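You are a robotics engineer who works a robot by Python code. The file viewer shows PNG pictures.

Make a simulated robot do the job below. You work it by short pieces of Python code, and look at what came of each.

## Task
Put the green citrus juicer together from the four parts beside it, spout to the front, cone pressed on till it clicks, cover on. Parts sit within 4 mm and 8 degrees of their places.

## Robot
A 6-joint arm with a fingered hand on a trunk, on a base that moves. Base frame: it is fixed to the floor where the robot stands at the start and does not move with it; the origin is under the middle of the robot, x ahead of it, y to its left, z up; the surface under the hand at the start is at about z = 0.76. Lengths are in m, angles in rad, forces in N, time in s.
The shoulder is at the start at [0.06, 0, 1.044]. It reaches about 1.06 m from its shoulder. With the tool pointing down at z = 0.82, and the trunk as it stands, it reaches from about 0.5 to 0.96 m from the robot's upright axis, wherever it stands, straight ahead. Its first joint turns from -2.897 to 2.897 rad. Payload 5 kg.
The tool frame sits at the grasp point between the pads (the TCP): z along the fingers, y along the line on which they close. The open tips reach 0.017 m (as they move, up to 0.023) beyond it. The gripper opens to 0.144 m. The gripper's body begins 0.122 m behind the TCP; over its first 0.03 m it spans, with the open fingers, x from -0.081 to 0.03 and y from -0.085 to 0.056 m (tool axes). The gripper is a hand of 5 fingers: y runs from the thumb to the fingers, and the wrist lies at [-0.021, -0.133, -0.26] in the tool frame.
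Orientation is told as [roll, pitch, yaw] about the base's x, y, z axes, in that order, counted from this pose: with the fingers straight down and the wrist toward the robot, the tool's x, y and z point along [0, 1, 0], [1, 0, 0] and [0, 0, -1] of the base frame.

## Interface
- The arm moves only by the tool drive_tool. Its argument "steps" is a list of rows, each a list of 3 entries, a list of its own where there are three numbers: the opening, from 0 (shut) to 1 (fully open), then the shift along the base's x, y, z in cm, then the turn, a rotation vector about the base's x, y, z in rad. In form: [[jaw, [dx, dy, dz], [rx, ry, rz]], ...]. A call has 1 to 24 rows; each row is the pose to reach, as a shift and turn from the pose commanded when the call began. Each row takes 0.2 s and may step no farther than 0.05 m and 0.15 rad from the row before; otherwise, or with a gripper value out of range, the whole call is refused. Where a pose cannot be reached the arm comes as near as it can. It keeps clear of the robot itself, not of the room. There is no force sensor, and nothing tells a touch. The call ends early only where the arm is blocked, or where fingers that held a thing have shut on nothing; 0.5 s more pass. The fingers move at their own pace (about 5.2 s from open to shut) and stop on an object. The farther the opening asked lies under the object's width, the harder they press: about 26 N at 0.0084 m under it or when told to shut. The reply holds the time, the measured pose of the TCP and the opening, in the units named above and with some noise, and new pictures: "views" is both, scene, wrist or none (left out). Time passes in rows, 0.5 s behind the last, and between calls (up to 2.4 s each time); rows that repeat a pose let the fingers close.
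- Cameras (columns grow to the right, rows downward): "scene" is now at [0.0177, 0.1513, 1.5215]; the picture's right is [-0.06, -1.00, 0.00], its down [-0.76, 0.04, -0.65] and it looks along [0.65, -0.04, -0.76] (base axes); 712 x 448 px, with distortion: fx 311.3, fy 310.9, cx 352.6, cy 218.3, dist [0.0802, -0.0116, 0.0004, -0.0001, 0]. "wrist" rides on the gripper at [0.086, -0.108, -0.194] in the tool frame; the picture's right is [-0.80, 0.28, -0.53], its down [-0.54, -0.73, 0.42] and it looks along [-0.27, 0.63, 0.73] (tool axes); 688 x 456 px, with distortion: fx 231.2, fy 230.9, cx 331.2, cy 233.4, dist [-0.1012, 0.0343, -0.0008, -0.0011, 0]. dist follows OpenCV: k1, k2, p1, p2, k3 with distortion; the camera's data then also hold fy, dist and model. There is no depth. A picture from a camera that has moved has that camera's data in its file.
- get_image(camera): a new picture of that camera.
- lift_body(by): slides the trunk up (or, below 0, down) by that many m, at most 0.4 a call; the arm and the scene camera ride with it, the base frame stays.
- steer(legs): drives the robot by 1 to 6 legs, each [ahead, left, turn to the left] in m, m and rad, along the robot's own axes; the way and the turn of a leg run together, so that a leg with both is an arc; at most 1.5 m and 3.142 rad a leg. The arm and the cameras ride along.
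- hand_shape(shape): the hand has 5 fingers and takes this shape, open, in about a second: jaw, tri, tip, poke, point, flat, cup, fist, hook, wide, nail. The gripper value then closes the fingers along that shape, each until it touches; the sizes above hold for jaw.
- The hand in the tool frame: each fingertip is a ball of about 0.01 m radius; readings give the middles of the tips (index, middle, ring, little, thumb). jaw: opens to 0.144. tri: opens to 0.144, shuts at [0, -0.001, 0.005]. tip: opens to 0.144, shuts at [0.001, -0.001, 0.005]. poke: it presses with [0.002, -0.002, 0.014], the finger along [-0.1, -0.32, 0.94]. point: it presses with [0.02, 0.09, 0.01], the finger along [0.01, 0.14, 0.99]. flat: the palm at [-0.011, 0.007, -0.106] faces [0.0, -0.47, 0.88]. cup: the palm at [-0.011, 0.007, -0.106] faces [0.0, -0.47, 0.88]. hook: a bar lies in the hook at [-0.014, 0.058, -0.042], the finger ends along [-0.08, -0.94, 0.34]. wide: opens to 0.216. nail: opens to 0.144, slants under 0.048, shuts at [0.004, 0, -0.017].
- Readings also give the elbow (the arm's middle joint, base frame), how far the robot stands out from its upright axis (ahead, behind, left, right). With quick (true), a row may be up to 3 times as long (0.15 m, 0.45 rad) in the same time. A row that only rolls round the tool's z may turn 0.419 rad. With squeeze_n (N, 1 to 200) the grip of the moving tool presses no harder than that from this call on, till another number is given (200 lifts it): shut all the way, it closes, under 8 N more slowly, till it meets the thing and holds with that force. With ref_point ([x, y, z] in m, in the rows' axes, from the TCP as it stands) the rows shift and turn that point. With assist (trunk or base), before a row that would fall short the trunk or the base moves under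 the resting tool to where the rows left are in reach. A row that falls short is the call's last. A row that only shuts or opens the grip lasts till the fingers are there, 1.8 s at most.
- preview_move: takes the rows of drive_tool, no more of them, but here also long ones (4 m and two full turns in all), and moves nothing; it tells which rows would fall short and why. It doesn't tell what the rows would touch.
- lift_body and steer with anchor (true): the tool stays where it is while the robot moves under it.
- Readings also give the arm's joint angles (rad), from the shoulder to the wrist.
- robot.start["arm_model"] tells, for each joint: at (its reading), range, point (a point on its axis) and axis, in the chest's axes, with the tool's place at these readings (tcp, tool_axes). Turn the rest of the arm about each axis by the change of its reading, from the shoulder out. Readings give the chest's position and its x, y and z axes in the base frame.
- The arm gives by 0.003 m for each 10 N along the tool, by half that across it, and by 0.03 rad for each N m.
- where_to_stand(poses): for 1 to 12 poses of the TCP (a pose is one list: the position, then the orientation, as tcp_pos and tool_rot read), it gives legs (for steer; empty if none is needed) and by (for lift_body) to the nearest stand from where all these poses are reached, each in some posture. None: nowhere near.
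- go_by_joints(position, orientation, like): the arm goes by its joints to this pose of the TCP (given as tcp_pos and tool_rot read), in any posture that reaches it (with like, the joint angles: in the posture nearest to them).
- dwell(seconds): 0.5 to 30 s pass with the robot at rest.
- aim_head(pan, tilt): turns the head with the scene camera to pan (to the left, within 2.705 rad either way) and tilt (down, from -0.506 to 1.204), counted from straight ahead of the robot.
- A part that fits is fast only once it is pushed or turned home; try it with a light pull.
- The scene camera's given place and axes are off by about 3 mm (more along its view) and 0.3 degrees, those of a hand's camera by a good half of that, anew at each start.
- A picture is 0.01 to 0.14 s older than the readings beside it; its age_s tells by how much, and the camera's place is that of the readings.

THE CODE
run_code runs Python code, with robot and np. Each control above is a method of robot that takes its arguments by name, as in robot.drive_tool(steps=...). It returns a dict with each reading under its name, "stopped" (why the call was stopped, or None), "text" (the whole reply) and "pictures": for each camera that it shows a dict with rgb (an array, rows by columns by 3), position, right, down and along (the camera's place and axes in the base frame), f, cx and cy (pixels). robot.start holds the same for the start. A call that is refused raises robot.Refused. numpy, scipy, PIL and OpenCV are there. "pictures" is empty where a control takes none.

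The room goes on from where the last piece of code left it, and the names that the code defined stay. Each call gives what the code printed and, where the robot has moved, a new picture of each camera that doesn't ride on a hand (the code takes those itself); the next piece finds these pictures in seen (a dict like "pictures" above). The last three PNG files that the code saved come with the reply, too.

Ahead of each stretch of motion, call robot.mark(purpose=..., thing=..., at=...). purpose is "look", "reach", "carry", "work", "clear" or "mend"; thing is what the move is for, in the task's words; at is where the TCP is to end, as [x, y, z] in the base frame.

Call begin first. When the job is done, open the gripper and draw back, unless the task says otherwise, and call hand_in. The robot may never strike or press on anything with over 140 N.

Request:
begin()

```text
The code runs in /workdir/runs/start0.
t: 0.0
tcp_pos: [0.4159, -0.1873, 1.1408]
tool_rot: [0.0, 0.0, 0.0]
gripper_width: 0.144
shape: jaw
fingertips: [[0.0091, 0.0813, 0.0052], [-0.0165, 0.0817, 0.0062], [-0.0388, 0.083, -0.0006], [-0.0608, 0.0799, -0.026], [-0.0006, -0.083, 0.003]]
joint angles: [0.754, -0.417, 0.0, 2.04, 0.138, 1.26, -1.241]
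elbow: [-0.0187, 0.076, 1.3831]
trunk travel left (down, up): [-0.453, 0.137]
robot x, y, heading: [0.0002, 0.0017, -0.002]
stands out: [0.523, 0.319, 0.319, 0.319]
chest position: [0.0006, -0.0004, 1.0437]
chest axes: [[1.0, 0.0, -0.0001], [0.0, 1.0, -0.0001], [0.0001, 0.0001, 1.0]]
head pan, tilt: [-0.059, 0.859]
at 0 s; pictures: scene
```

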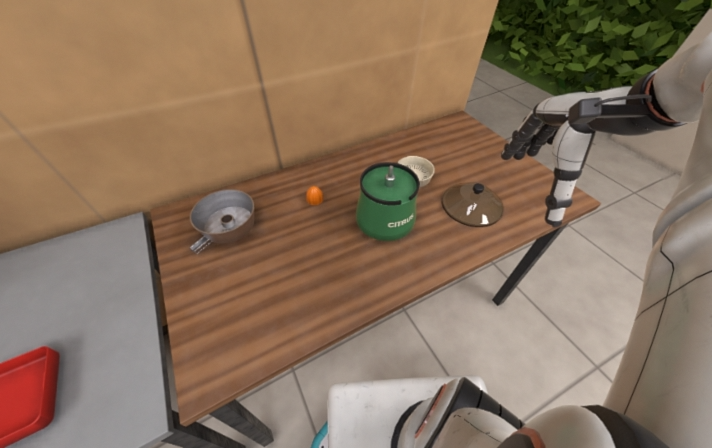

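```python
from PIL import Image
import cv2
print(robot.start.keys())
print(robot.start['arm_model'])
s=robot.get_image(camera='scene'); 
p=s['pictures']['scene']
print({k:v for k,v in p.items() if k!='rgb'})
im=Image.fromarray(p['rgb'])
im.crop((160,130,340,280)).resize((1260,1050),Image.LANCZOS).save('a.png')
im.crop((340,130,520,280)).resize((1260,1050),Image.LANCZOS).save('b.png')
w=robot.get_image(camera='wrist')['pictures']['wrist']
print({k:v for k,v in w.items() if k!='rgb'})
Image.fromarray(w['rgb']).resize((1376,912),Image.LANCZOS).save('c.png')
```

```text
dict_keys(['stopped', 'text', 't', 'tcp_pos', 'tool_rot', 'gripper_width', 'shape', 'fingertips', 'joint angles', 'elbow', 'trunk travel left (down, up)', 'robot x, y, heading', 'stands out', 'chest position', 'chest axes', 'head pan, tilt', 'pictures', 'arm_model'])
{'at': [0.75311, -0.41731, 0.0, 2.03959, 0.1384, 1.25978, -1.24145], 'range': [[-2.86234, 2.86234], [-1.46608, 2.05949], [0.0, 0.0], [0.03491, 2.56563], [-2.86234, 2.86234], [-2.86234, 2.86234], [-3.00197, 3.00197]], 'point': [[0.0599, -0.0001, -0.1714], [0.0599, -0.0001, 0.0002], [0.0285, 0.0293, 0.0973], [-0.0186, 0.0735, 0.3395], [0.0785, -0.0176, 0.3718], [0.2817, -0.2082, 0.3574], [0.3239, -0.2082, 0.3015]], 'axis': [[0.0001, 0.0001, -1.0], [0.684, 0.7295, 0.0001], [0.0, 0.0, 0.0], [0.684, 0.7295, 0.0001], [0.7285, -0.6831, -0.0515], [0.9555, 0.2798, 0.0936], [0.6018, -0.0002, -0.7986]], 'slides': [False, False, False, False, False, False, False], 'tcp': [0.4151, -0.1869, 0.0972], 'tool_axes': [[0.0003, 1.0, 0.0], [1.0, -0.0003, 0.0], [0.0, 0.0, -1.0]]}
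{'position': array([0.0177, 0.1513, 1.5215]), 'right': array([-5.930e-02, -9.982e-01,  1.000e-04]), 'down': array([-0.7555,  0.0448, -0.6536]), 'along': array([ 0.6525, -0.0388, -0.7568]), 'f': 311.3, 'cx': 352.6, 'cy': 218.3, 'fy': 310.9, 'dist': array([ 0.0802, -0.0116,  0.0004, -0.0001,  0.    ]), 'model': 'radial', 'age_s': 0.094}
{'position': array([ 0.3062, -0.1004,  1.336 ]), 'right': array([ 0.2853, -0.7961,  0.5337]), 'down': array([-0.7259, -0.543 , -0.4222]), 'along': array([ 0.6259, -0.2669, -0.7328]), 'f': 231.2, 'cx': 331.2, 'cy': 233.4, 'fy': 230.9, 'dist': array([-0.1012,  0.0343, -0.0008, -0.0011,  0.    ]), 'model': 'radial', 'age_s': 0.083}
at 0 s; pictures: a.png, b.png, c.png
```

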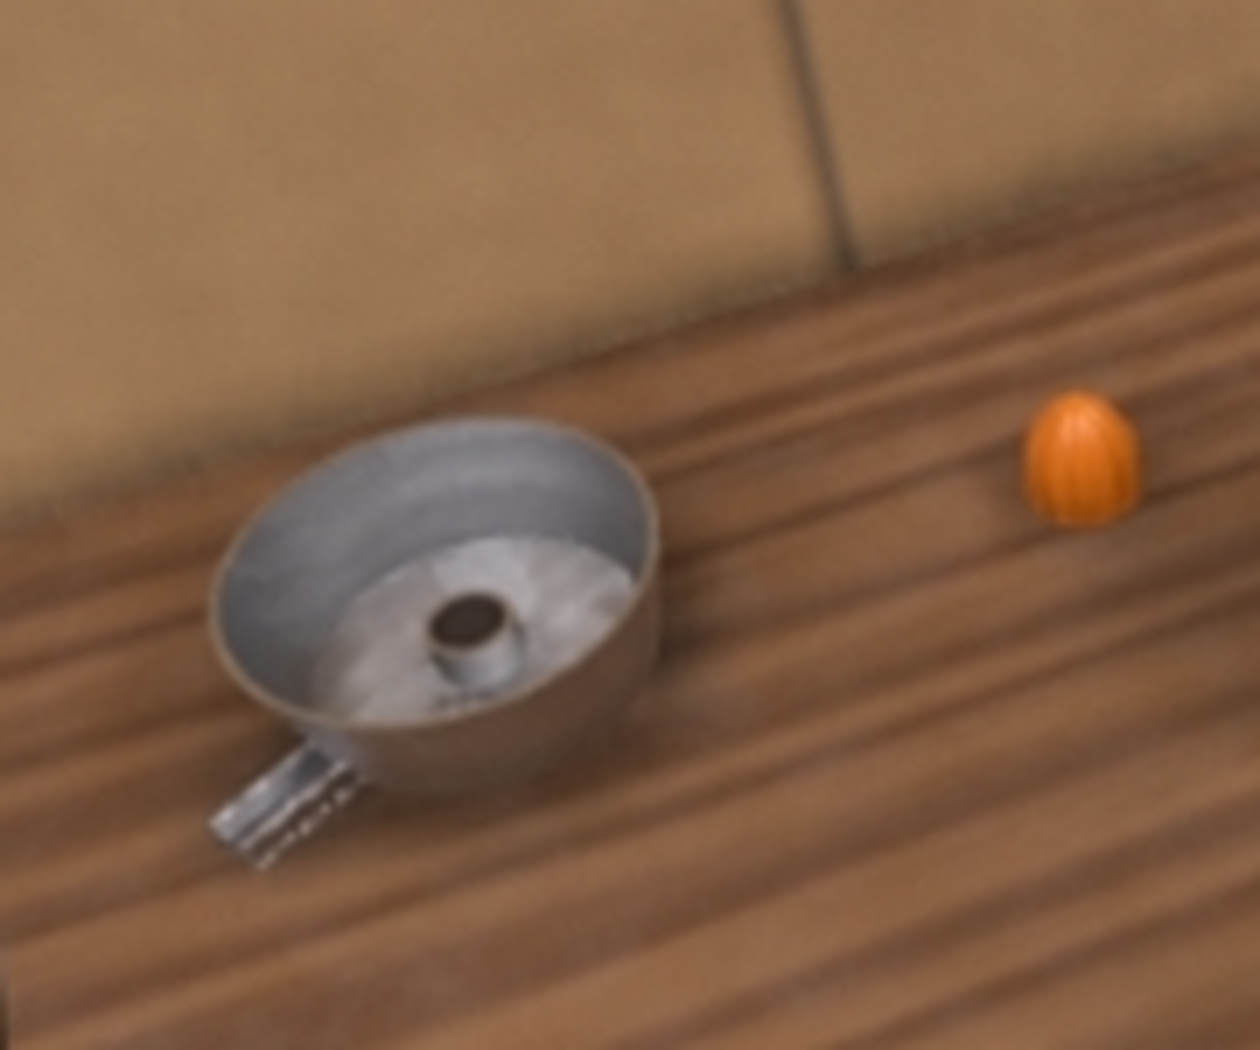

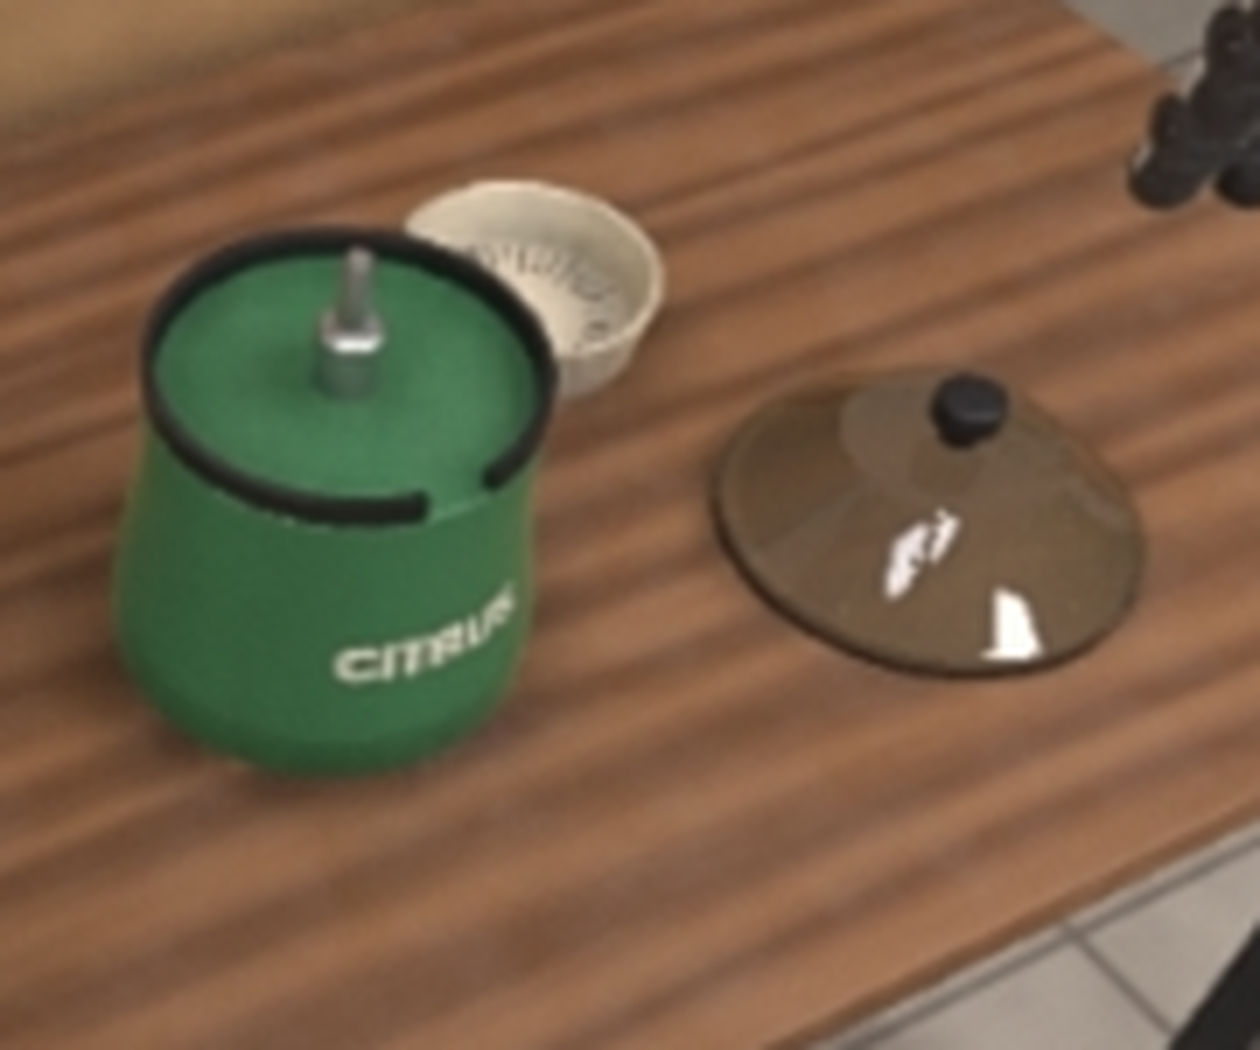

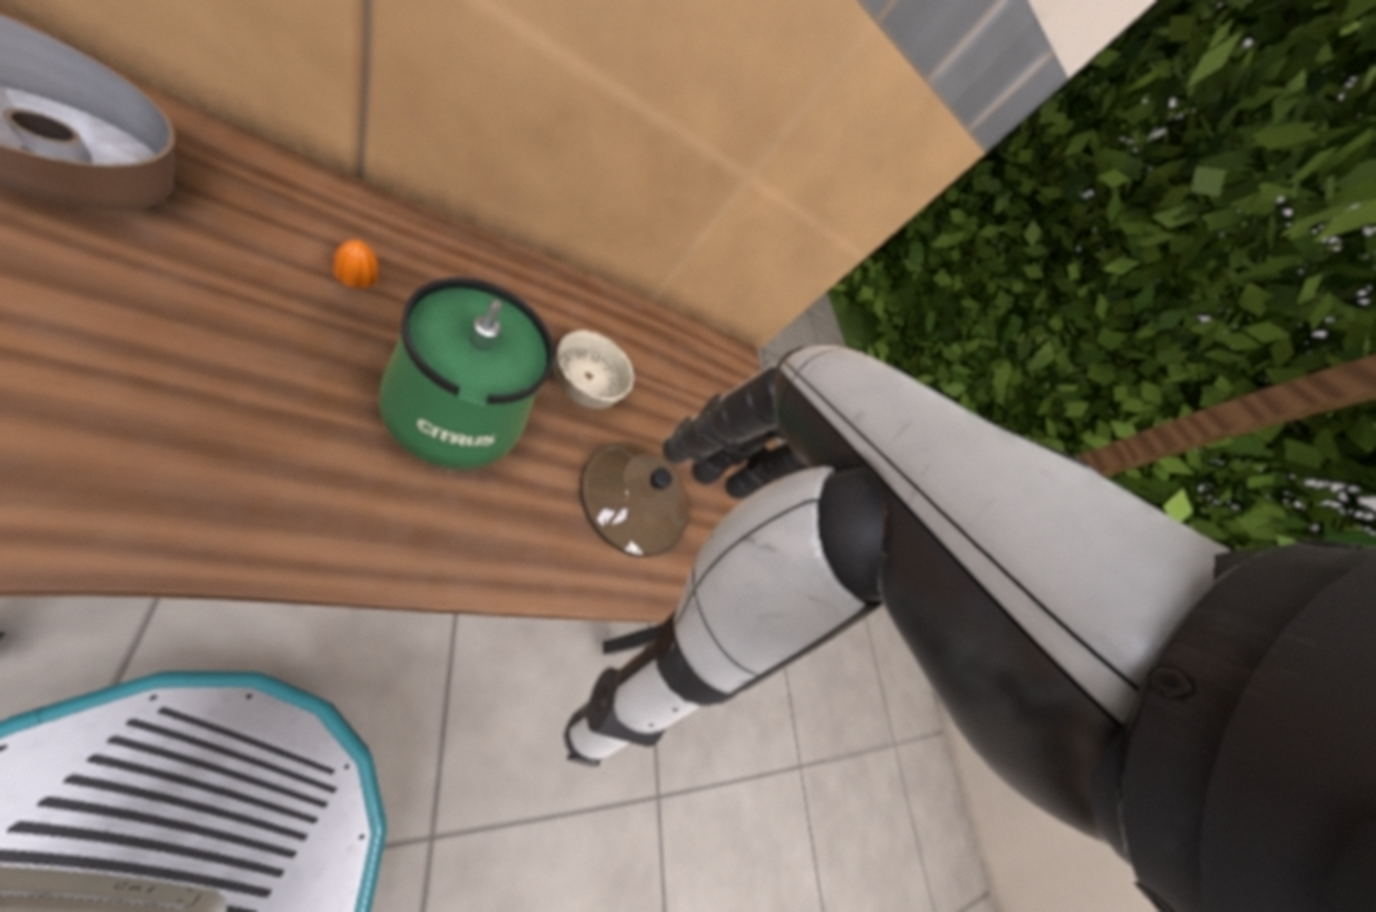

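```python
from scipy.spatial.transform import Rotation as Rot
from scipy.optimize import least_squares
from PIL import ImageDraw
def grab(cam,n=8):
    ps=[robot.get_image(camera=cam)['pictures'][cam] for _ in range(n)]
    p=dict(ps[0]); p['rgb']=np.mean([q['rgb'].astype(float) for q in ps],0)
    for k in ['position','right','down','along']:
        p[k]=np.mean([q[k] for q in ps],0)
    return p
def KD(p): return np.array([[p['f'],0,p['cx']],[0,p['fy'],p['cy']],[0,0,1.]]),np.array(p['dist'],float)
def RR(p):
    M=np.array([p['right'],p['down'],p['along']],float); u,s,vt=np.linalg.svd(M); return u@vt
def ray(p,uv):
    K,D=KD(p); uv=np.array(uv,float).reshape(-1,1,2)
    n=cv2.undistortPointsIter(uv,K,D,None,None,(cv2.TERM_CRITERIA_COUNT|cv2.TERM_CRITERIA_EPS,100,1e-9)).reshape(-1,2)
    d=np.c_[n,np.ones(len(n))]@RR(p); d/=np.linalg.norm(d,axis=1)[:,None]
    return d
def proj(p,X):
    X=np.array(X,float).reshape(-1,3); c=(X-p['position'])@RR(p).T
    K,D=KD(p)
    return cv2.projectPoints(c,np.zeros(3),np.zeros(3),K,D)[0].reshape(-1,2)
def onz(p,uv,z):
    d=ray(p,uv); t=(z-p['position'][2])/d[:,2]; return p['position']+d*t[:,None]
def tri(*obs):
    A=np.zeros((3,3));b=np.zeros(3)
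    for p,uv in obs:
        d=ray(p,uv)[0]; M=np.eye(3)-np.outer(d,d); A+=M; b+=M@p['position']
    X=np.linalg.solve(A,b)
    return X,[np.round(proj(p,X)[0]-uv,2) for p,uv in obs]
def crop(p,box,sc,name,curves=(),grid=10,gamma=1.0):
    x0,y0,x1,y1=box
    a=np.clip(255*(np.clip(p['rgb'],0,255)/255.)**gamma,0,255).astype(np.uint8)
    im=Image.fromarray(a).crop(box).resize(((x1-x0)*sc,(y1-y0)*sc),Image.BICUBIC)
    d=ImageDraw.Draw(im)
    f=lambda u,v:((u-x0+.5)*sc,(v-y0+.5)*sc)
    if grid:
        for u in range(-(-x0//grid)*grid,x1,grid):
            d.line([f(u,y0-.5),(f(u,0)[0],8)],fill='yellow'); d.text((f(u,0)[0]+2,8),str(u),fill='yellow')
            for v in range(-(-y0//grid)*grid,y1,grid):
                x,y=f(u,v); d.ellipse([x-1,y-1,x+1,y+1],fill='cyan')
        for v in range(-(-y0//grid)*grid,y1,grid):
            d.text((2,f(0,v)[1]-5),str(v),fill='yellow')
    cols=['red','blue','magenta','lime','yellow','white']
    for i,c in enumerate(curves):
        for u,v in proj(p,c):
            x,y=f(u,v); d.ellipse([x-1.2,y-1.2,x+1.2,y+1.2],fill=cols[i%6])
    im.save(name)
def circ(c,r,n=72):
    t=np.linspace(0,2*np.pi,n,endpoint=False); return np.c_[c[0]+r*np.cos(t),c[1]+r*np.sin(t),np.full(n,c[2])]
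S0=grab('scene'); W0=grab('wrist')
print(robot.get_image(camera='scene')['text'])
crop(S0,(345,145,455,245),11,'a.png')
crop(W0,(180,130,330,245),9,'b.png')
crop(S0,(180,175,270,260),13,'c.png')
```

```text
taken
at 0 s; pictures: a.png, b.png, c.png
```

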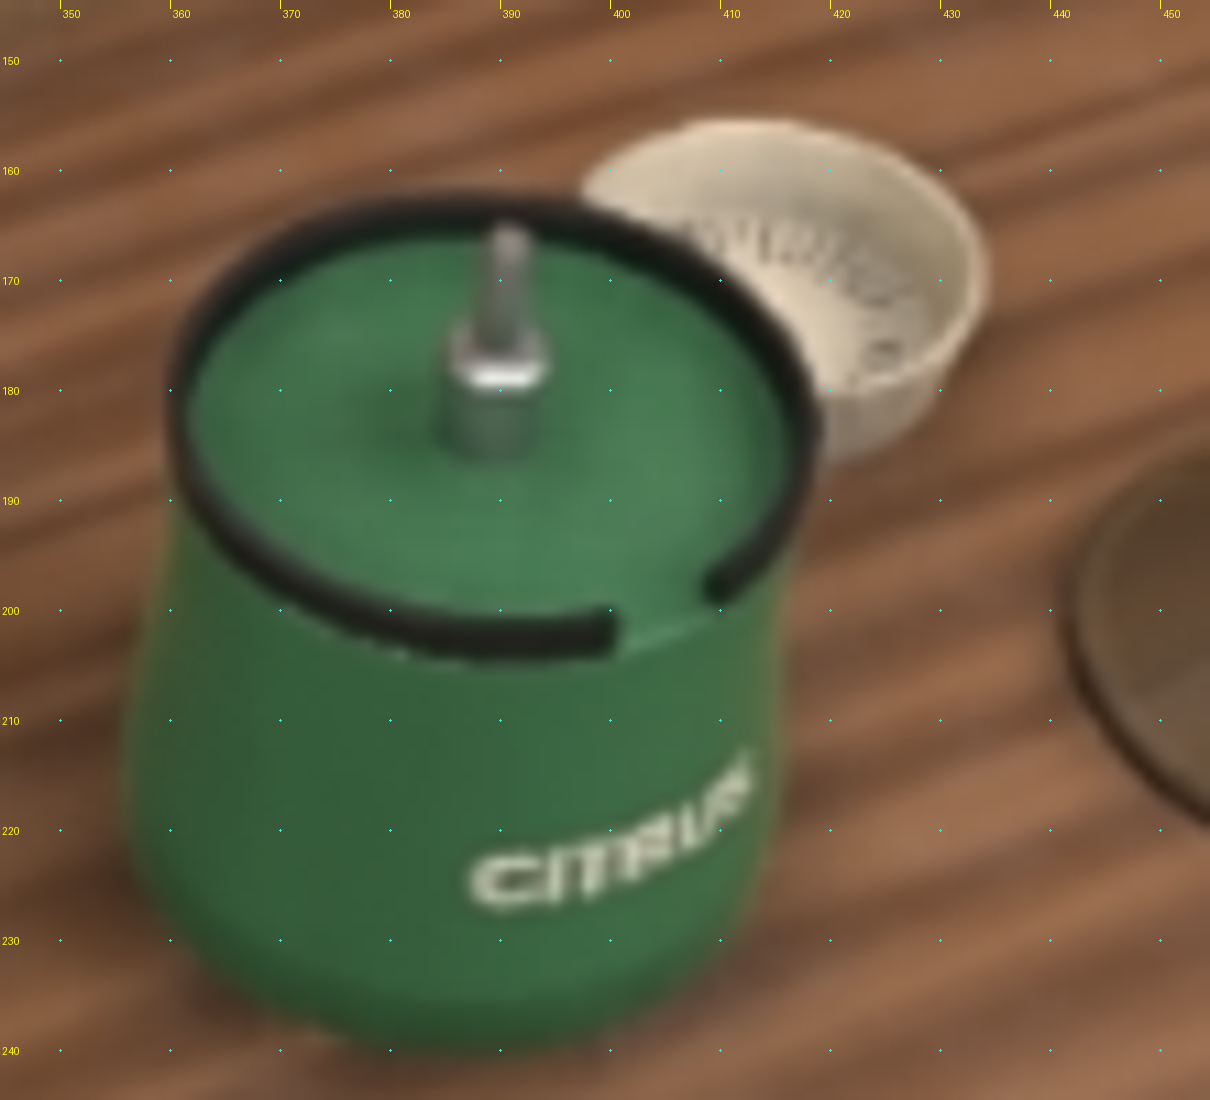

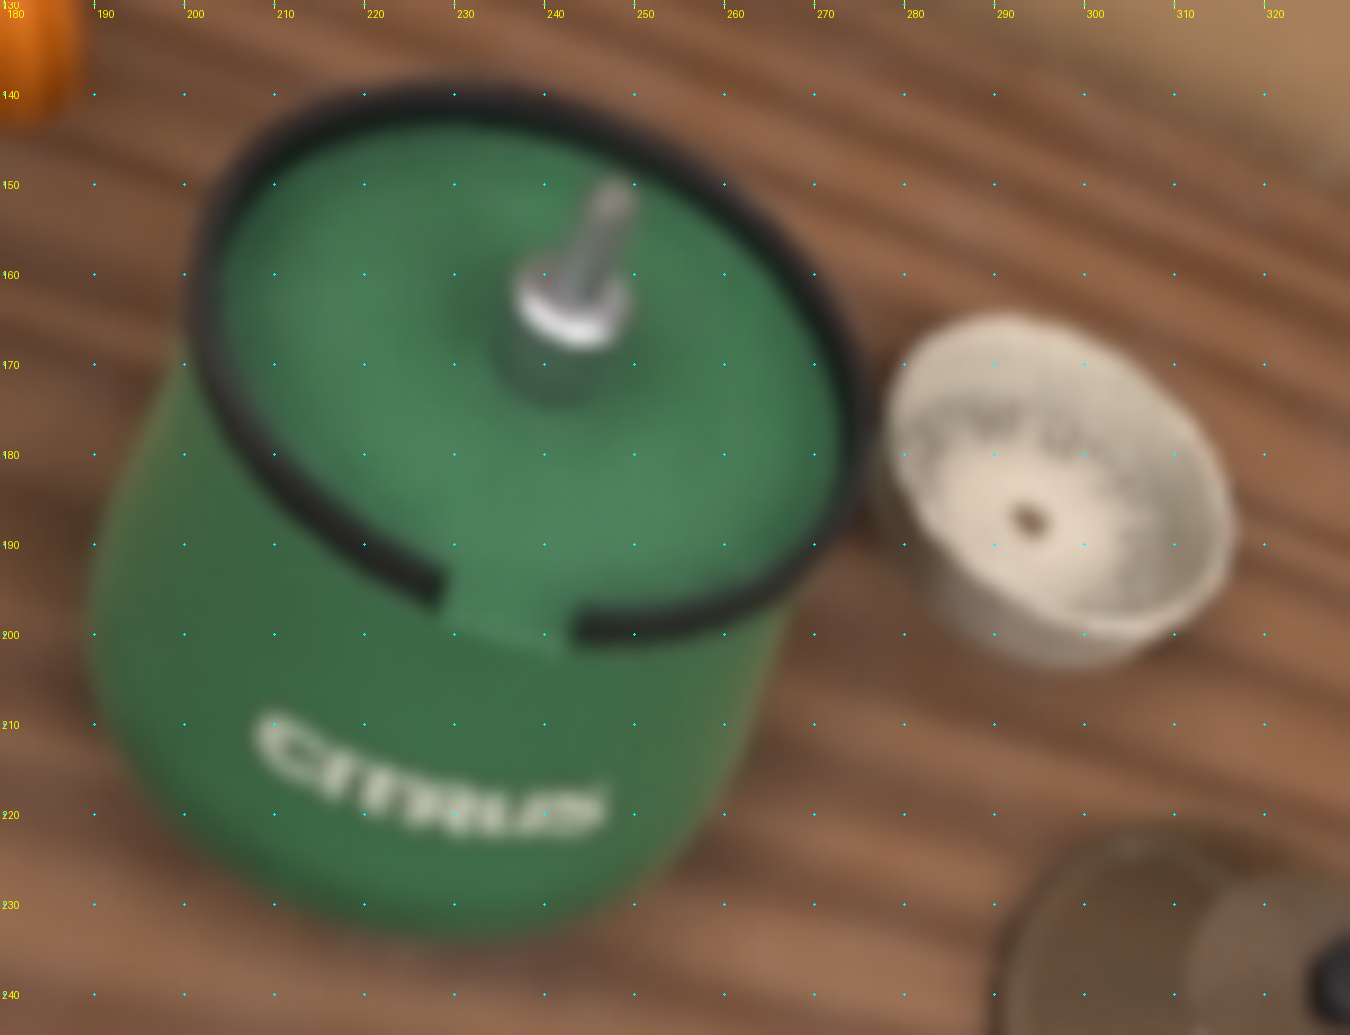

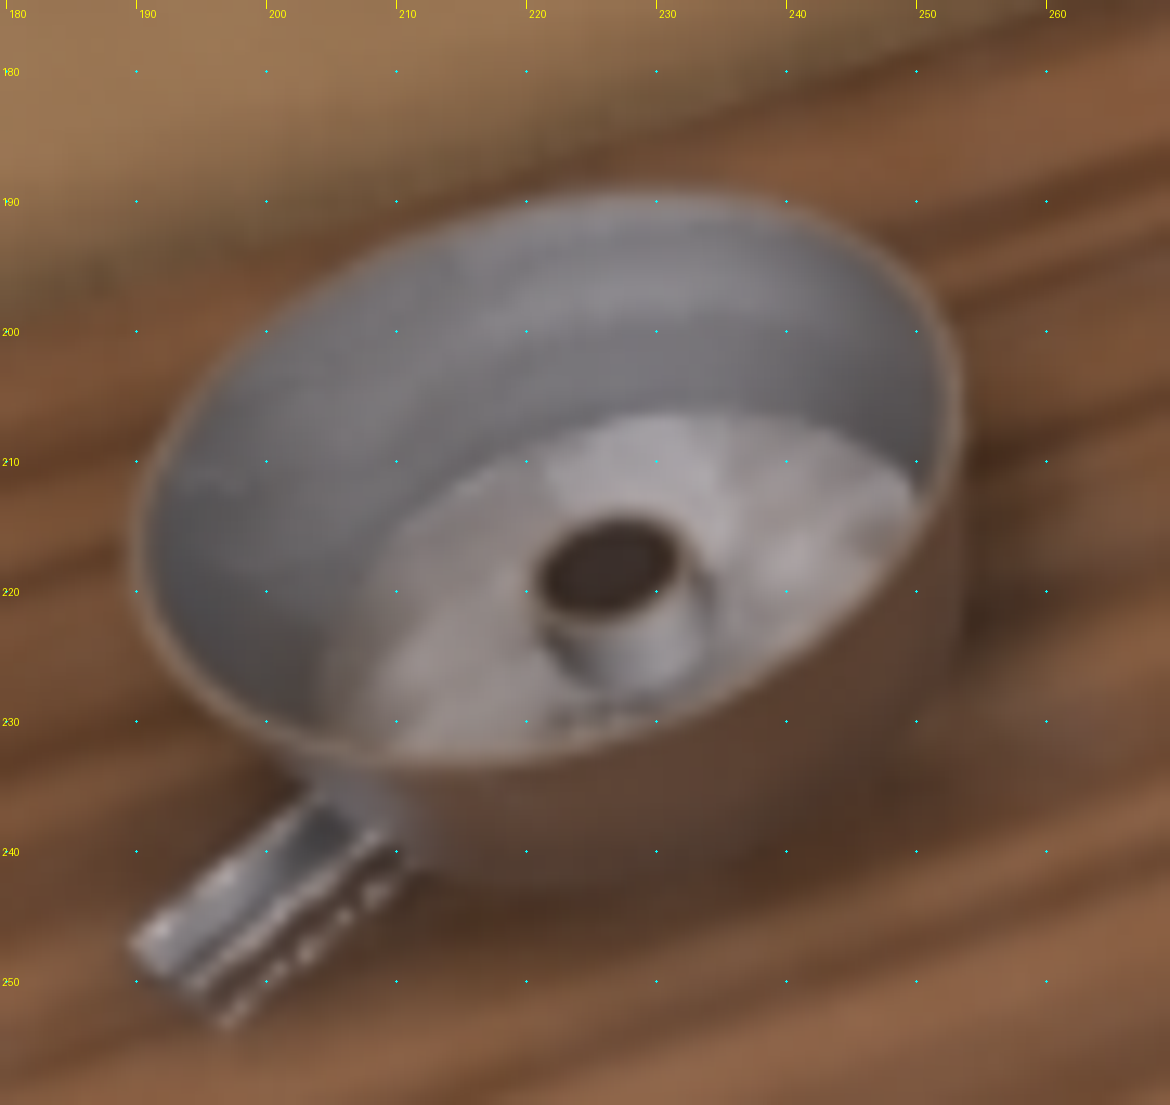

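```python
print('shaft top',tri((S0,(390.8,166.3)),(W0,(247.7,151.3))))
print('collar',tri((S0,(389.9,176.3)),(W0,(243.2,162.0))))
print('notchL',tri((S0,(400.7,202)),(W0,(228.8,195.5))))
print('notchR',tri((S0,(408.7,198)),(W0,(243,199.5))))
crop(W0,(0,0,130,120),9,'a.png')
crop(W0,(280,210,360,290),12,'b.png')
crop(S0,(430,170,515,235),12,'c.png')
```

```text
shaft top (array([0.68022116, 0.00676312, 0.96541183]), [array([-0.03, -0.13]), array([-0.06,  0.16])])
collar (array([0.67802356, 0.0065643 , 0.931661  ]), [array([-0.09, -0.29]), array([-0.12,  0.37])])
notchL (array([ 0.59781577, -0.01393391,  0.90874953]), [array([-0.14, -0.28]), array([-0.07,  0.4 ])])
notchR (array([ 0.6139288 , -0.03989786,  0.9044168 ]), [array([0.1, 0.2]), array([ 0.05, -0.29])])
at 0 s; pictures: a.png, b.png, c.png
```

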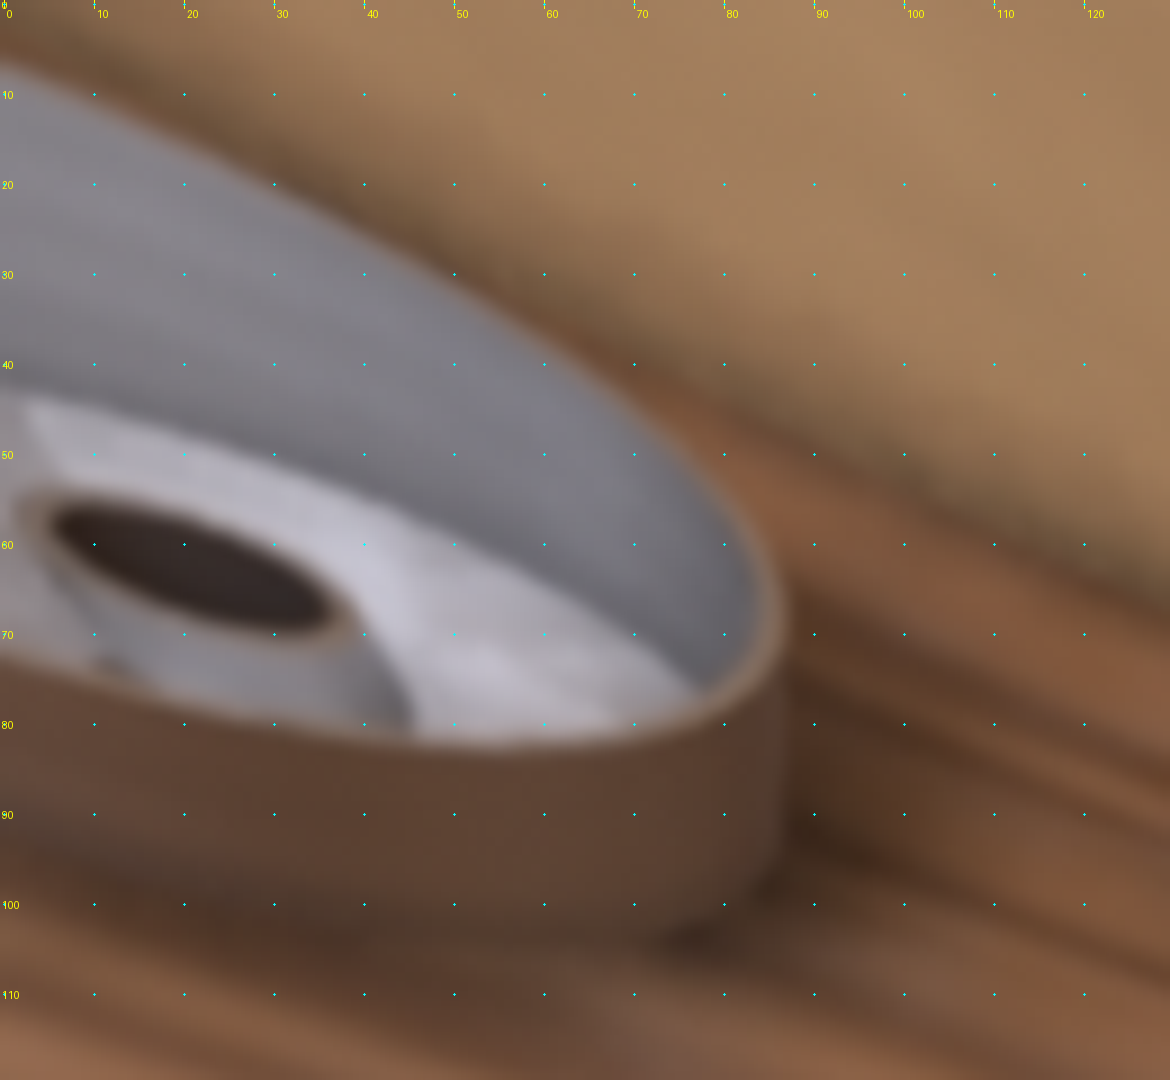

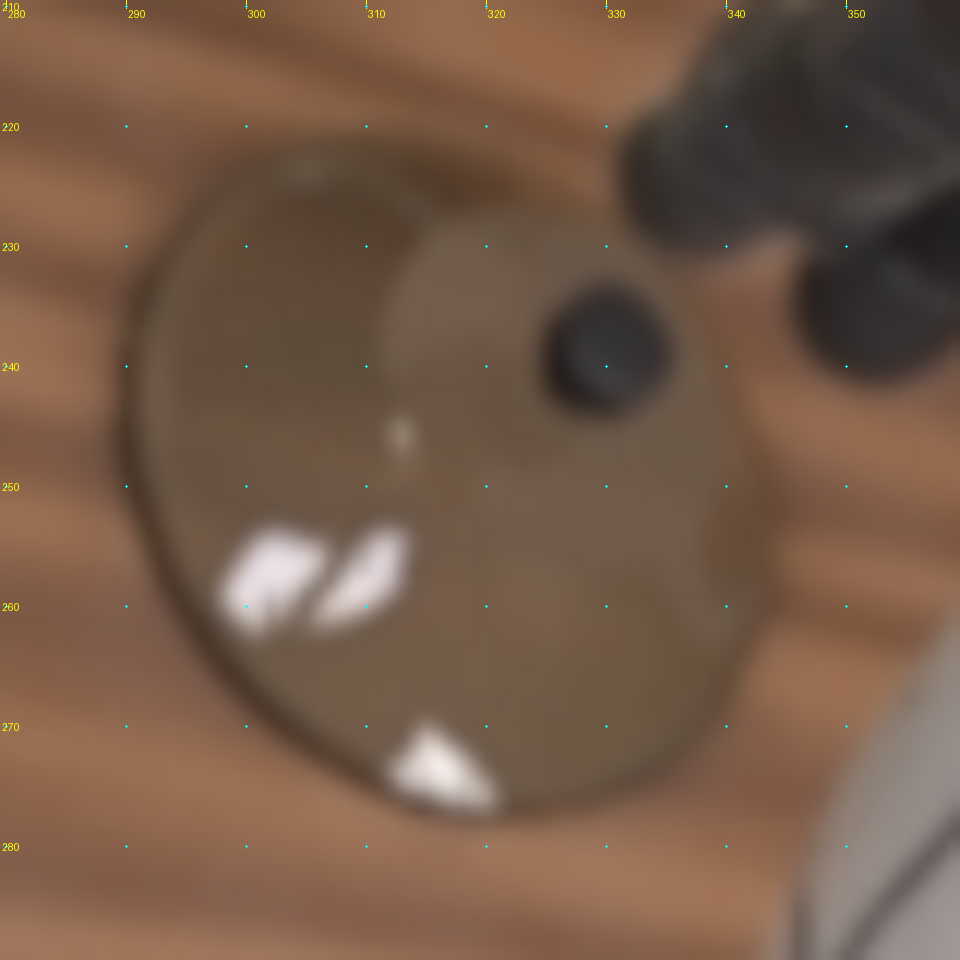

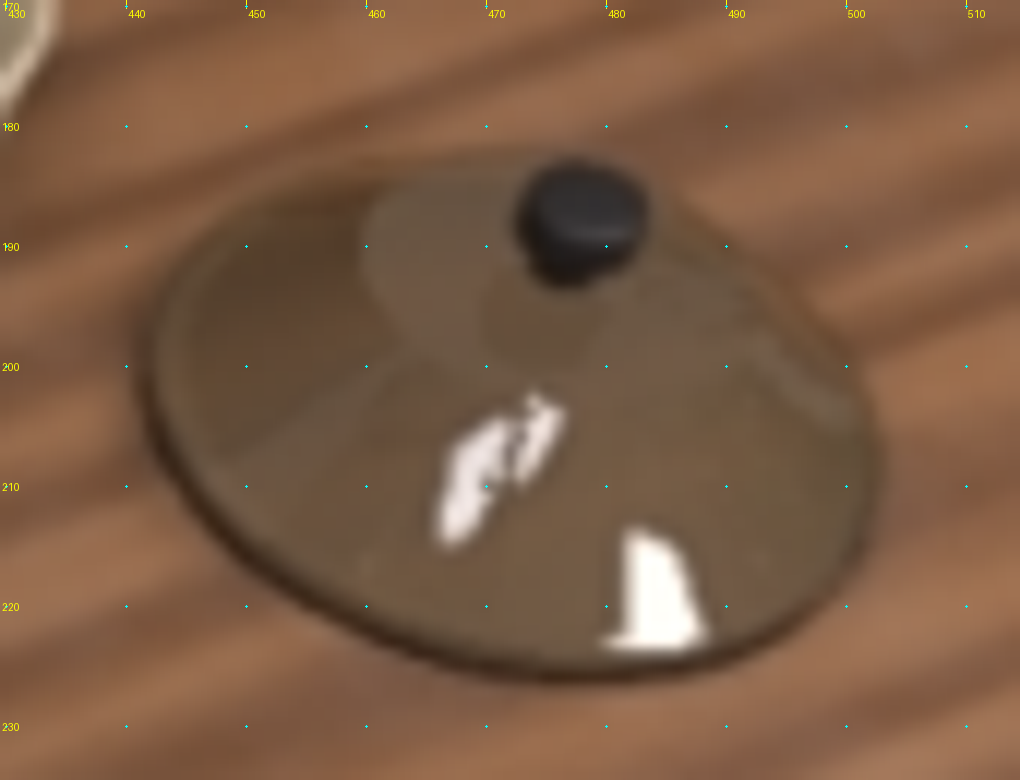

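```python
def cdist(p,uv,c,r):
    P=proj(p,circ(c,r,720)); uv=np.array(uv,float)
    out=[]
    cen=P.mean(0)
    for q in uv:
        i=np.argmin(np.linalg.norm(P-q,axis=1)); t=P[(i+1)%720]-P[i-1]; n=np.array([t[1],-t[0]]); n/=np.linalg.norm(n)
        if n@(P[i]-cen)<0:n=-n
        out.append((q-P[i])@n)
    return np.array(out)
def fitc(obs,x0,z=None,r=None):
    def unp(x):
        return [x[0],x[1],x[2] if z is None else z],(x[3] if r is None else r)
    f=lambda x:np.concatenate([cdist(p,uv,*unp(x)) for p,uv in obs]+[1e-3*(x-np.array(x0))])
    s=least_squares(f,x0,x_scale=0.01,diff_step=1e-4)
    c,rr=unp(s.x); return np.round(np.r_[c,rr],4),round(float(np.sqrt(np.mean(s.fun**2))),2)
def px(box,sc,pts): return [((x/sc)+box[0]-.5,(y/sc)+box[1]-.5) for x,y in pts]
bs=px((180,175),13,[(133,550),(160,450),(250,330),(400,236),(640,186),(800,205),(920,285),(963,410),(925,525),(830,640),(700,715),(470,770),(300,750),(180,670)])
bw=px((0,0),9,[(0,62),(200,150),(400,255),(600,372),(740,500),(787,610),(750,695),(650,740),(500,757),(300,733),(100,688)])
print('bowl rim',fitc([(S0,bs),(W0,bw)],[.7,.5,.82,.08]))
print('bowl tube',tri((S0,px((180,175),13,[(608,567)])[0]),(W0,px((0,0),9,[(197,570)])[0])))
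print('knob',tri((S0,(478.2,186.6)),(W0,(330.7,238.3))))
cs=px((430,170),12,[(135,370),(160,470),(240,570),(380,648),(570,686),(740,665),(850,580),(882,470)])
cw=px((280,210),12,[(118,420),(140,560),(220,700),(350,792),(500,826),(640,795),(730,715),(140,270)])
print('cover',fitc([(S0,cs),(W0,cw)],[.7,-.3,.76,.08]))
ss=px((345,145),11,[(582,185),(650,140),(740,118),(850,137),(950,195),(990,275),(965,340),(900,385),(850,395)])
sw=px((180,130),9,[(887,420),(920,345),(1005,313),(1100,340),(1190,415),(1238,520),(1205,605),(1120,640),(1020,610),(930,530)])
print('strainer rim',fitc([(S0,ss),(W0,sw)],[.85,-.1,.79,.06]))
print('strainer hole',onz(W0,(293.9,187.4),.762))
gs=px((345,145),11,[(167,400),(200,300),(300,225),(470,190),(640,220),(760,305),(822,420)])
gw=px((180,130),9,[(187,290),(215,180),(300,110),(460,80),(620,120),(760,220),(850,330),(876,420)])
print('base rim',fitc([(S0,gs),(W0,gw)],[.68,0,.91,.08]))
crop(S0,(295,175,335,215),20,'a.png')
crop(W0,(155,110,200,155),20,'b.png')
print(onz(S0,[(181,424),(600,205),(463,112),(150,210),(146,214),(171,430)],.76))
```

```text
bowl rim (array([0.6866, 0.507 , 0.8154, 0.0921]), 0.48)
bowl tube (array([0.6879338 , 0.50884319, 0.77431916]), [array([-0.14, -0.42]), array([-0.02,  0.69])])
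knob (array([ 0.71789932, -0.28694637,  0.83487917]), [array([0.06, 0.07]), array([-0. , -0.1])])
cover (array([ 0.7204, -0.2891,  0.7525,  0.0993]), 0.3)
strainer rim (array([ 0.8824, -0.1246,  0.7847,  0.0712]), 0.32)
strainer hole [[ 0.87259762 -0.12303986  0.762     ]]
base rim (array([0.6789, 0.0067, 0.913 , 0.0849]), 0.25)
[[ 0.15286097  0.48601609  0.76      ]
 [ 0.68389809 -0.68517045  0.76      ]
 [ 1.27328193 -0.41819795  0.76      ]
 [ 0.74809307  0.75913395  0.76      ]
 [ 0.73121958  0.76507645  0.76      ]
 [ 0.14478671  0.50205029  0.76      ]]
at 0 s; pictures: a.png, b.png
```

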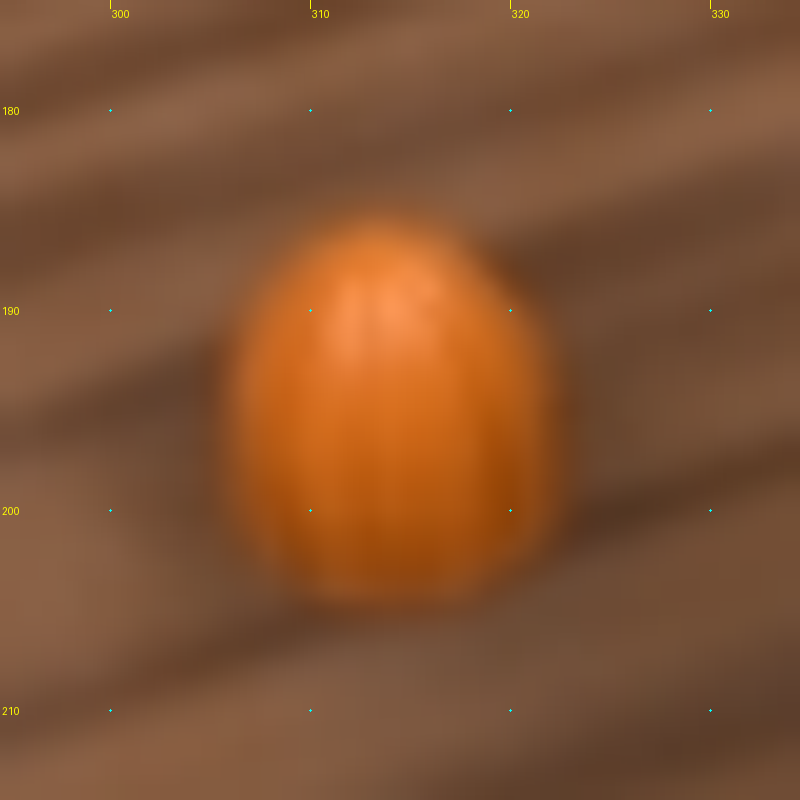

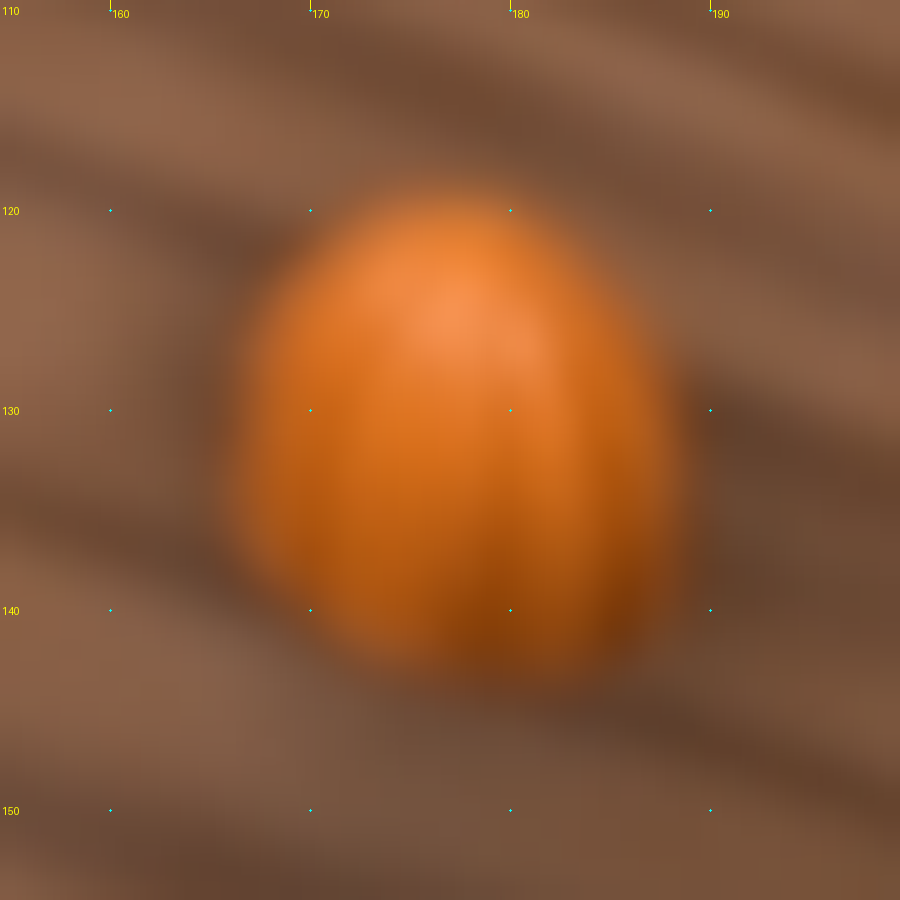

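```python
R0=np.array([[0,1,0],[1,0,0],[0,0,-1.]])
for z in (.755,.765,.775):
    q=onz(S0,px((180,175),13,[(128,942),(228,1028),(318,792),(412,868),(190,985),(385,830)]),z); print(z,np.round(q[:,:2],4).tolist())
    print('  dir',np.degrees(np.arctan2(*(q[0]-q[2])[[1,0]])),np.degrees(np.arctan2(*(q[1]-q[3])[[1,0]])),np.degrees(np.arctan2(*(q[4]-q[5])[[1,0]])))
print('cone',tri((S0,(313.6,187.5)),(W0,(176.7,122.5))))
cmdP=np.array(robot.start['tcp_pos']); cmdR=Rot.identity()
def row(P,R,j): return [float(j),list(map(float,(np.array(P)-cmdP)*100)),list(map(float,(R*cmdR.inv()).as_rotvec()))]
Y=lambda d:Rot.from_euler('z',d,degrees=True)
for y1 in (-30,-15,0):
    r=robot.preview_move(steps=[row([.687,.507,.93],Y(y1),1),row([.687,.507,.775],Y(y1),1),row([.687,.4,1.02],Y(y1+10),1),row([.679,.007,1.02],Y(y1+60),1),row([.679,.007,.925],Y(y1+60),1)])
    print(y1,r['text'])
```

```text
0.755 [[0.5953, 0.6003], [0.5698, 0.572], [0.6364, 0.5693], [0.6125, 0.5427], [0.5823, 0.5835], [0.6241, 0.5514]]
  dir 143.01070404670767 145.42119808258738 142.48028044819378
0.765 [[0.5878, 0.5944], [0.5626, 0.5666], [0.6284, 0.5639], [0.6047, 0.5376], [0.5749, 0.5778], [0.6162, 0.5462]]
  dir 143.01070404670764 145.42119808258732 142.4802804481936
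0.775 [[0.5803, 0.5886], [0.5554, 0.5611], [0.6203, 0.5584], [0.5969, 0.5325], [0.5676, 0.5722], [0.6082, 0.5409]]
  dir 143.01070404670767 145.42119808258727 142.48028044819364
cone (array([0.77238534, 0.23504936, 0.80996829]), [array([0.03, 0.09]), array([ 0.03, -0.11])])
-30 would fall short: row 1, 2, 3, 4 (row 1: the arm would meet the robot's body; short by 0.767 m and 0.524 rad; another posture of the arm reaches the last pose; with assist the robot looks for a place from which the rows are in reach)
fingertips at the last pose, as now bent (base frame): [[0.744, 0.056, 0.92], [0.757, 0.035, 0.919], [0.77, 0.015, 0.925], [0.778, -0.005, 0.951], [0.606, -0.034, 0.922]]
-15 would fall short: row 1, 2, 3, 4 (row 1: the arm would meet the robot's body; short by 0.767 m and 0.262 rad; another posture of the arm reaches the last pose; with assist the robot looks for a place from which the rows are in reach)
fingertips at the last pose, as now bent (base frame): [[0.729, 0.071, 0.92], [0.748, 0.054, 0.919], [0.765, 0.039, 0.925], [0.778, 0.021, 0.951], [0.62, -0.051, 0.922]]
0 would fall short: row 1, 2, 3, 4 (row 1: the arm would meet the robot's body; short by 0.765 m and 0.0 rad; another posture of the arm reaches the last pose; with assist the robot looks for a place from which the rows are in reach)
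fingertips at the last pose, as now bent (base frame): [[0.711, 0.082, 0.92], [0.733, 0.071, 0.919], [0.754, 0.06, 0.925], [0.771, 0.046, 0.951], [0.637, -0.064, 0.922]]
at 0 s; pictures: scene
```

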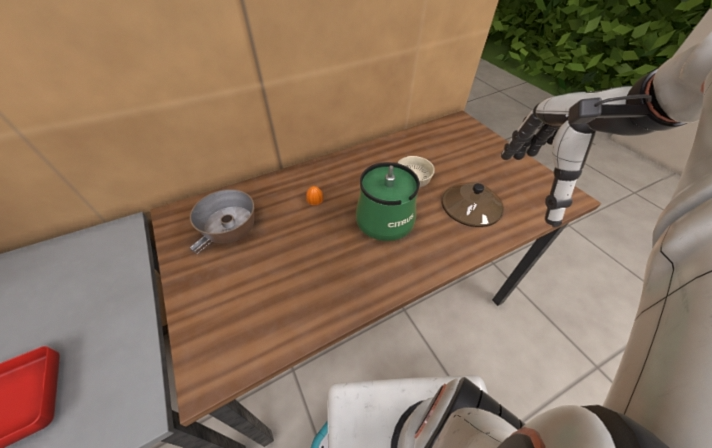

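```python
for y1 in (-30,-15,0,15):
    r=robot.preview_move(steps=[row([.55,-.16,1.13],Y(0),1),row([.63,0,1.10],Y(0),1),row([.687,.507,.93],Y(y1),1),row([.687,.507,.775],Y(y1),1),row([.687,.4,1.02],Y(y1+10),1),row([.679,.007,1.02],Y(y1+60),1),row([.679,.007,.925],Y(y1+60),1)])
    print(y1,r['text'])
print(r.keys())
```

```text
-30 every row is in reach
fingertips at the last pose, as now bent (base frame): [[0.744, 0.056, 0.92], [0.757, 0.035, 0.919], [0.77, 0.015, 0.925], [0.778, -0.005, 0.951], [0.606, -0.034, 0.922]]
-15 every row is in reach
fingertips at the last pose, as now bent (base frame): [[0.729, 0.071, 0.92], [0.748, 0.054, 0.919], [0.765, 0.039, 0.925], [0.778, 0.021, 0.951], [0.62, -0.051, 0.922]]
0 every row is in reach
fingertips at the last pose, as now bent (base frame): [[0.711, 0.082, 0.92], [0.733, 0.071, 0.919], [0.754, 0.06, 0.925], [0.771, 0.046, 0.951], [0.637, -0.064, 0.922]]
15 every row is in reach
fingertips at the last pose, as now bent (base frame): [[0.691, 0.088, 0.92], [0.715, 0.083, 0.919], [0.737, 0.078, 0.925], [0.758, 0.069, 0.951], [0.657, -0.073, 0.922]]
dict_keys(['stopped', 'text', 'every row is in reach', 'fingertips at the last pose, as now bent (base frame)', 'pictures'])
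at 0 s; pictures: scene
```

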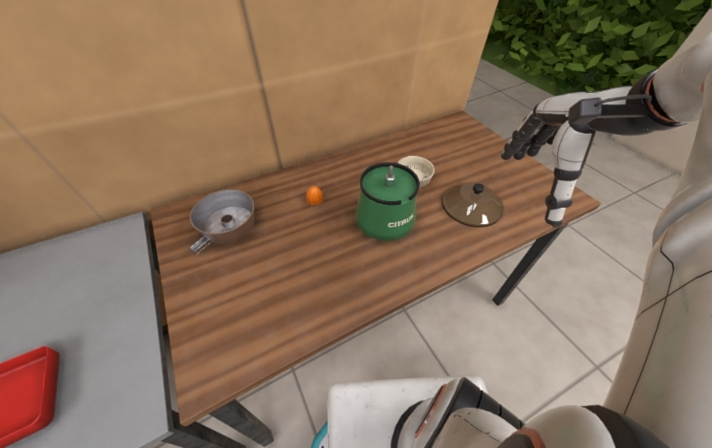

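```python
from scipy.interpolate import PchipInterpolator
cmdJ=1.0; last=robot.start
def show(r):
    print('t',r.get('t'),'stopped',r['stopped'],'tcp',r.get('tcp_pos'),'rot',np.round(np.degrees(r.get('tool_rot')),2),'w',r.get('gripper_width'))
    print('  cmd',np.round(cmdP,4),np.round(cmdR.as_euler('xyz',degrees=True),2),'tips',r.get('fingertips'))
    print('  q',r.get('joint angles'),'chest',r.get('chest position'))
def plan(wps,v=0.04,w=0.12,nmin=2):
    # wps: list of (P,R,jaw); smooth curve through them, eased at both ends
    X=[np.r_[0,0,0,0,0,0,cmdJ]]+[np.r_[np.array(P)-cmdP,(R*cmdR.inv()).as_rotvec(),j] for P,R,j in wps]
    X=np.array(X); d=np.diff(X,axis=0)
    L=np.maximum(np.maximum(np.linalg.norm(d[:,:3],axis=1)/v,np.linalg.norm(d[:,3:6],axis=1)/w),1e-3)
    s=np.r_[0,np.cumsum(L)]; f=PchipInterpolator(s,X)
    ss=np.linspace(0,s[-1],600); D=np.diff(f(ss),axis=0)
    l=np.r_[0,np.cumsum(np.maximum(np.maximum(np.linalg.norm(D[:,:3],axis=1)/v,np.linalg.norm(D[:,3:6],axis=1)/w),1e-9))]
    n=max(nmin,int(np.ceil(l[-1]+1.0)))
    wt=np.ones(n); wt[0]=wt[-1]=0.5
    u=np.cumsum(wt)/wt.sum()*l[-1]
    Z=f(np.interp(u,l,ss))
    return [[float(np.clip(z[6],0,1)),[float(a*100) for a in z[:3]],[float(a) for a in z[3:6]]] for z in Z]
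def go(wps,v=0.04,w=0.12,nmin=2,hold=0,**kw):
    global cmdP,cmdR,cmdJ,last
    rows=plan(wps,v,w,nmin); rows+= [rows[-1]]*hold
    assert len(rows)<=24,len(rows)
    pv=robot.preview_move(steps=rows)
    if not pv['text'].startswith('every row'):
        print('NOT MOVED:',pv['text']); raise RuntimeError('reach')
    r=robot.drive_tool(steps=rows,**kw)
    cmdP=np.array(wps[-1][0],float); cmdR=wps[-1][1]; cmdJ=wps[-1][2]; last=r
    show(r)
    if r['stopped']: print(r['text']); raise RuntimeError('stopped')
    return r
def snap(cam='wrist',n=6):
    p=grab(cam,n); p['tcp']=np.array(last['tcp_pos']); p['rot']=np.array(last['tool_rot']); p['cmdP']=cmdP.copy(); p['cmdR']=cmdR; p['tips']=np.array(last['fingertips']); return p
def full(p,name,curves=(),sc=2,gamma=1.0): crop(p,(0,0,p['rgb'].shape[1],p['rgb'].shape[0]),sc,name,curves,grid=50,gamma=gamma)
robot.mark(purpose='reach',thing='juice bowl with the spout',at=[0.687,0.507,0.78])
last=robot.hand_shape(shape='wide'); show(last)
go([([.56,-.15,1.11],Y(0),1),([.66,-.03,1.04],Y(0),1)])
W1=snap(); full(W1,'a.png')
```

```text
t 0.9 stopped None tcp [0.416, -0.1873, 1.1409] rot [ 0.   -0.11  0.  ] w 0.2126
  cmd [ 0.4159 -0.1873  1.1408] [0. 0. 0.] tips [[0.0079, 0.1165, -0.0216], [-0.0162, 0.1119, -0.0186], [-0.0389, 0.1171, -0.0272], [-0.0653, 0.1087, -0.0513], [0.0003, -0.1193, -0.022]]
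  q [0.754, -0.417, 0.0, 2.04, 0.14, 1.26, -1.243] chest [0.0006, -0.0004, 1.0437]
t 4.2 stopped None tcp [0.6595, -0.0285, 1.0399] rot [0. 0. 0.] w 0.2157
  cmd [ 0.66 -0.03  1.04] [0. 0. 0.] tips [[0.0092, 0.1175, -0.0252], [-0.0155, 0.1181, -0.024], [-0.039, 0.1191, -0.0289], [-0.0663, 0.1133, -0.0569], [0.0, -0.1203, -0.0227]]
  q [0.108, 0.075, 0.0, 1.817, -0.07, 0.707, -0.361] chest [0.0006, 0.0002, 1.0434]
at 4 s; pictures: scene, a.png
```

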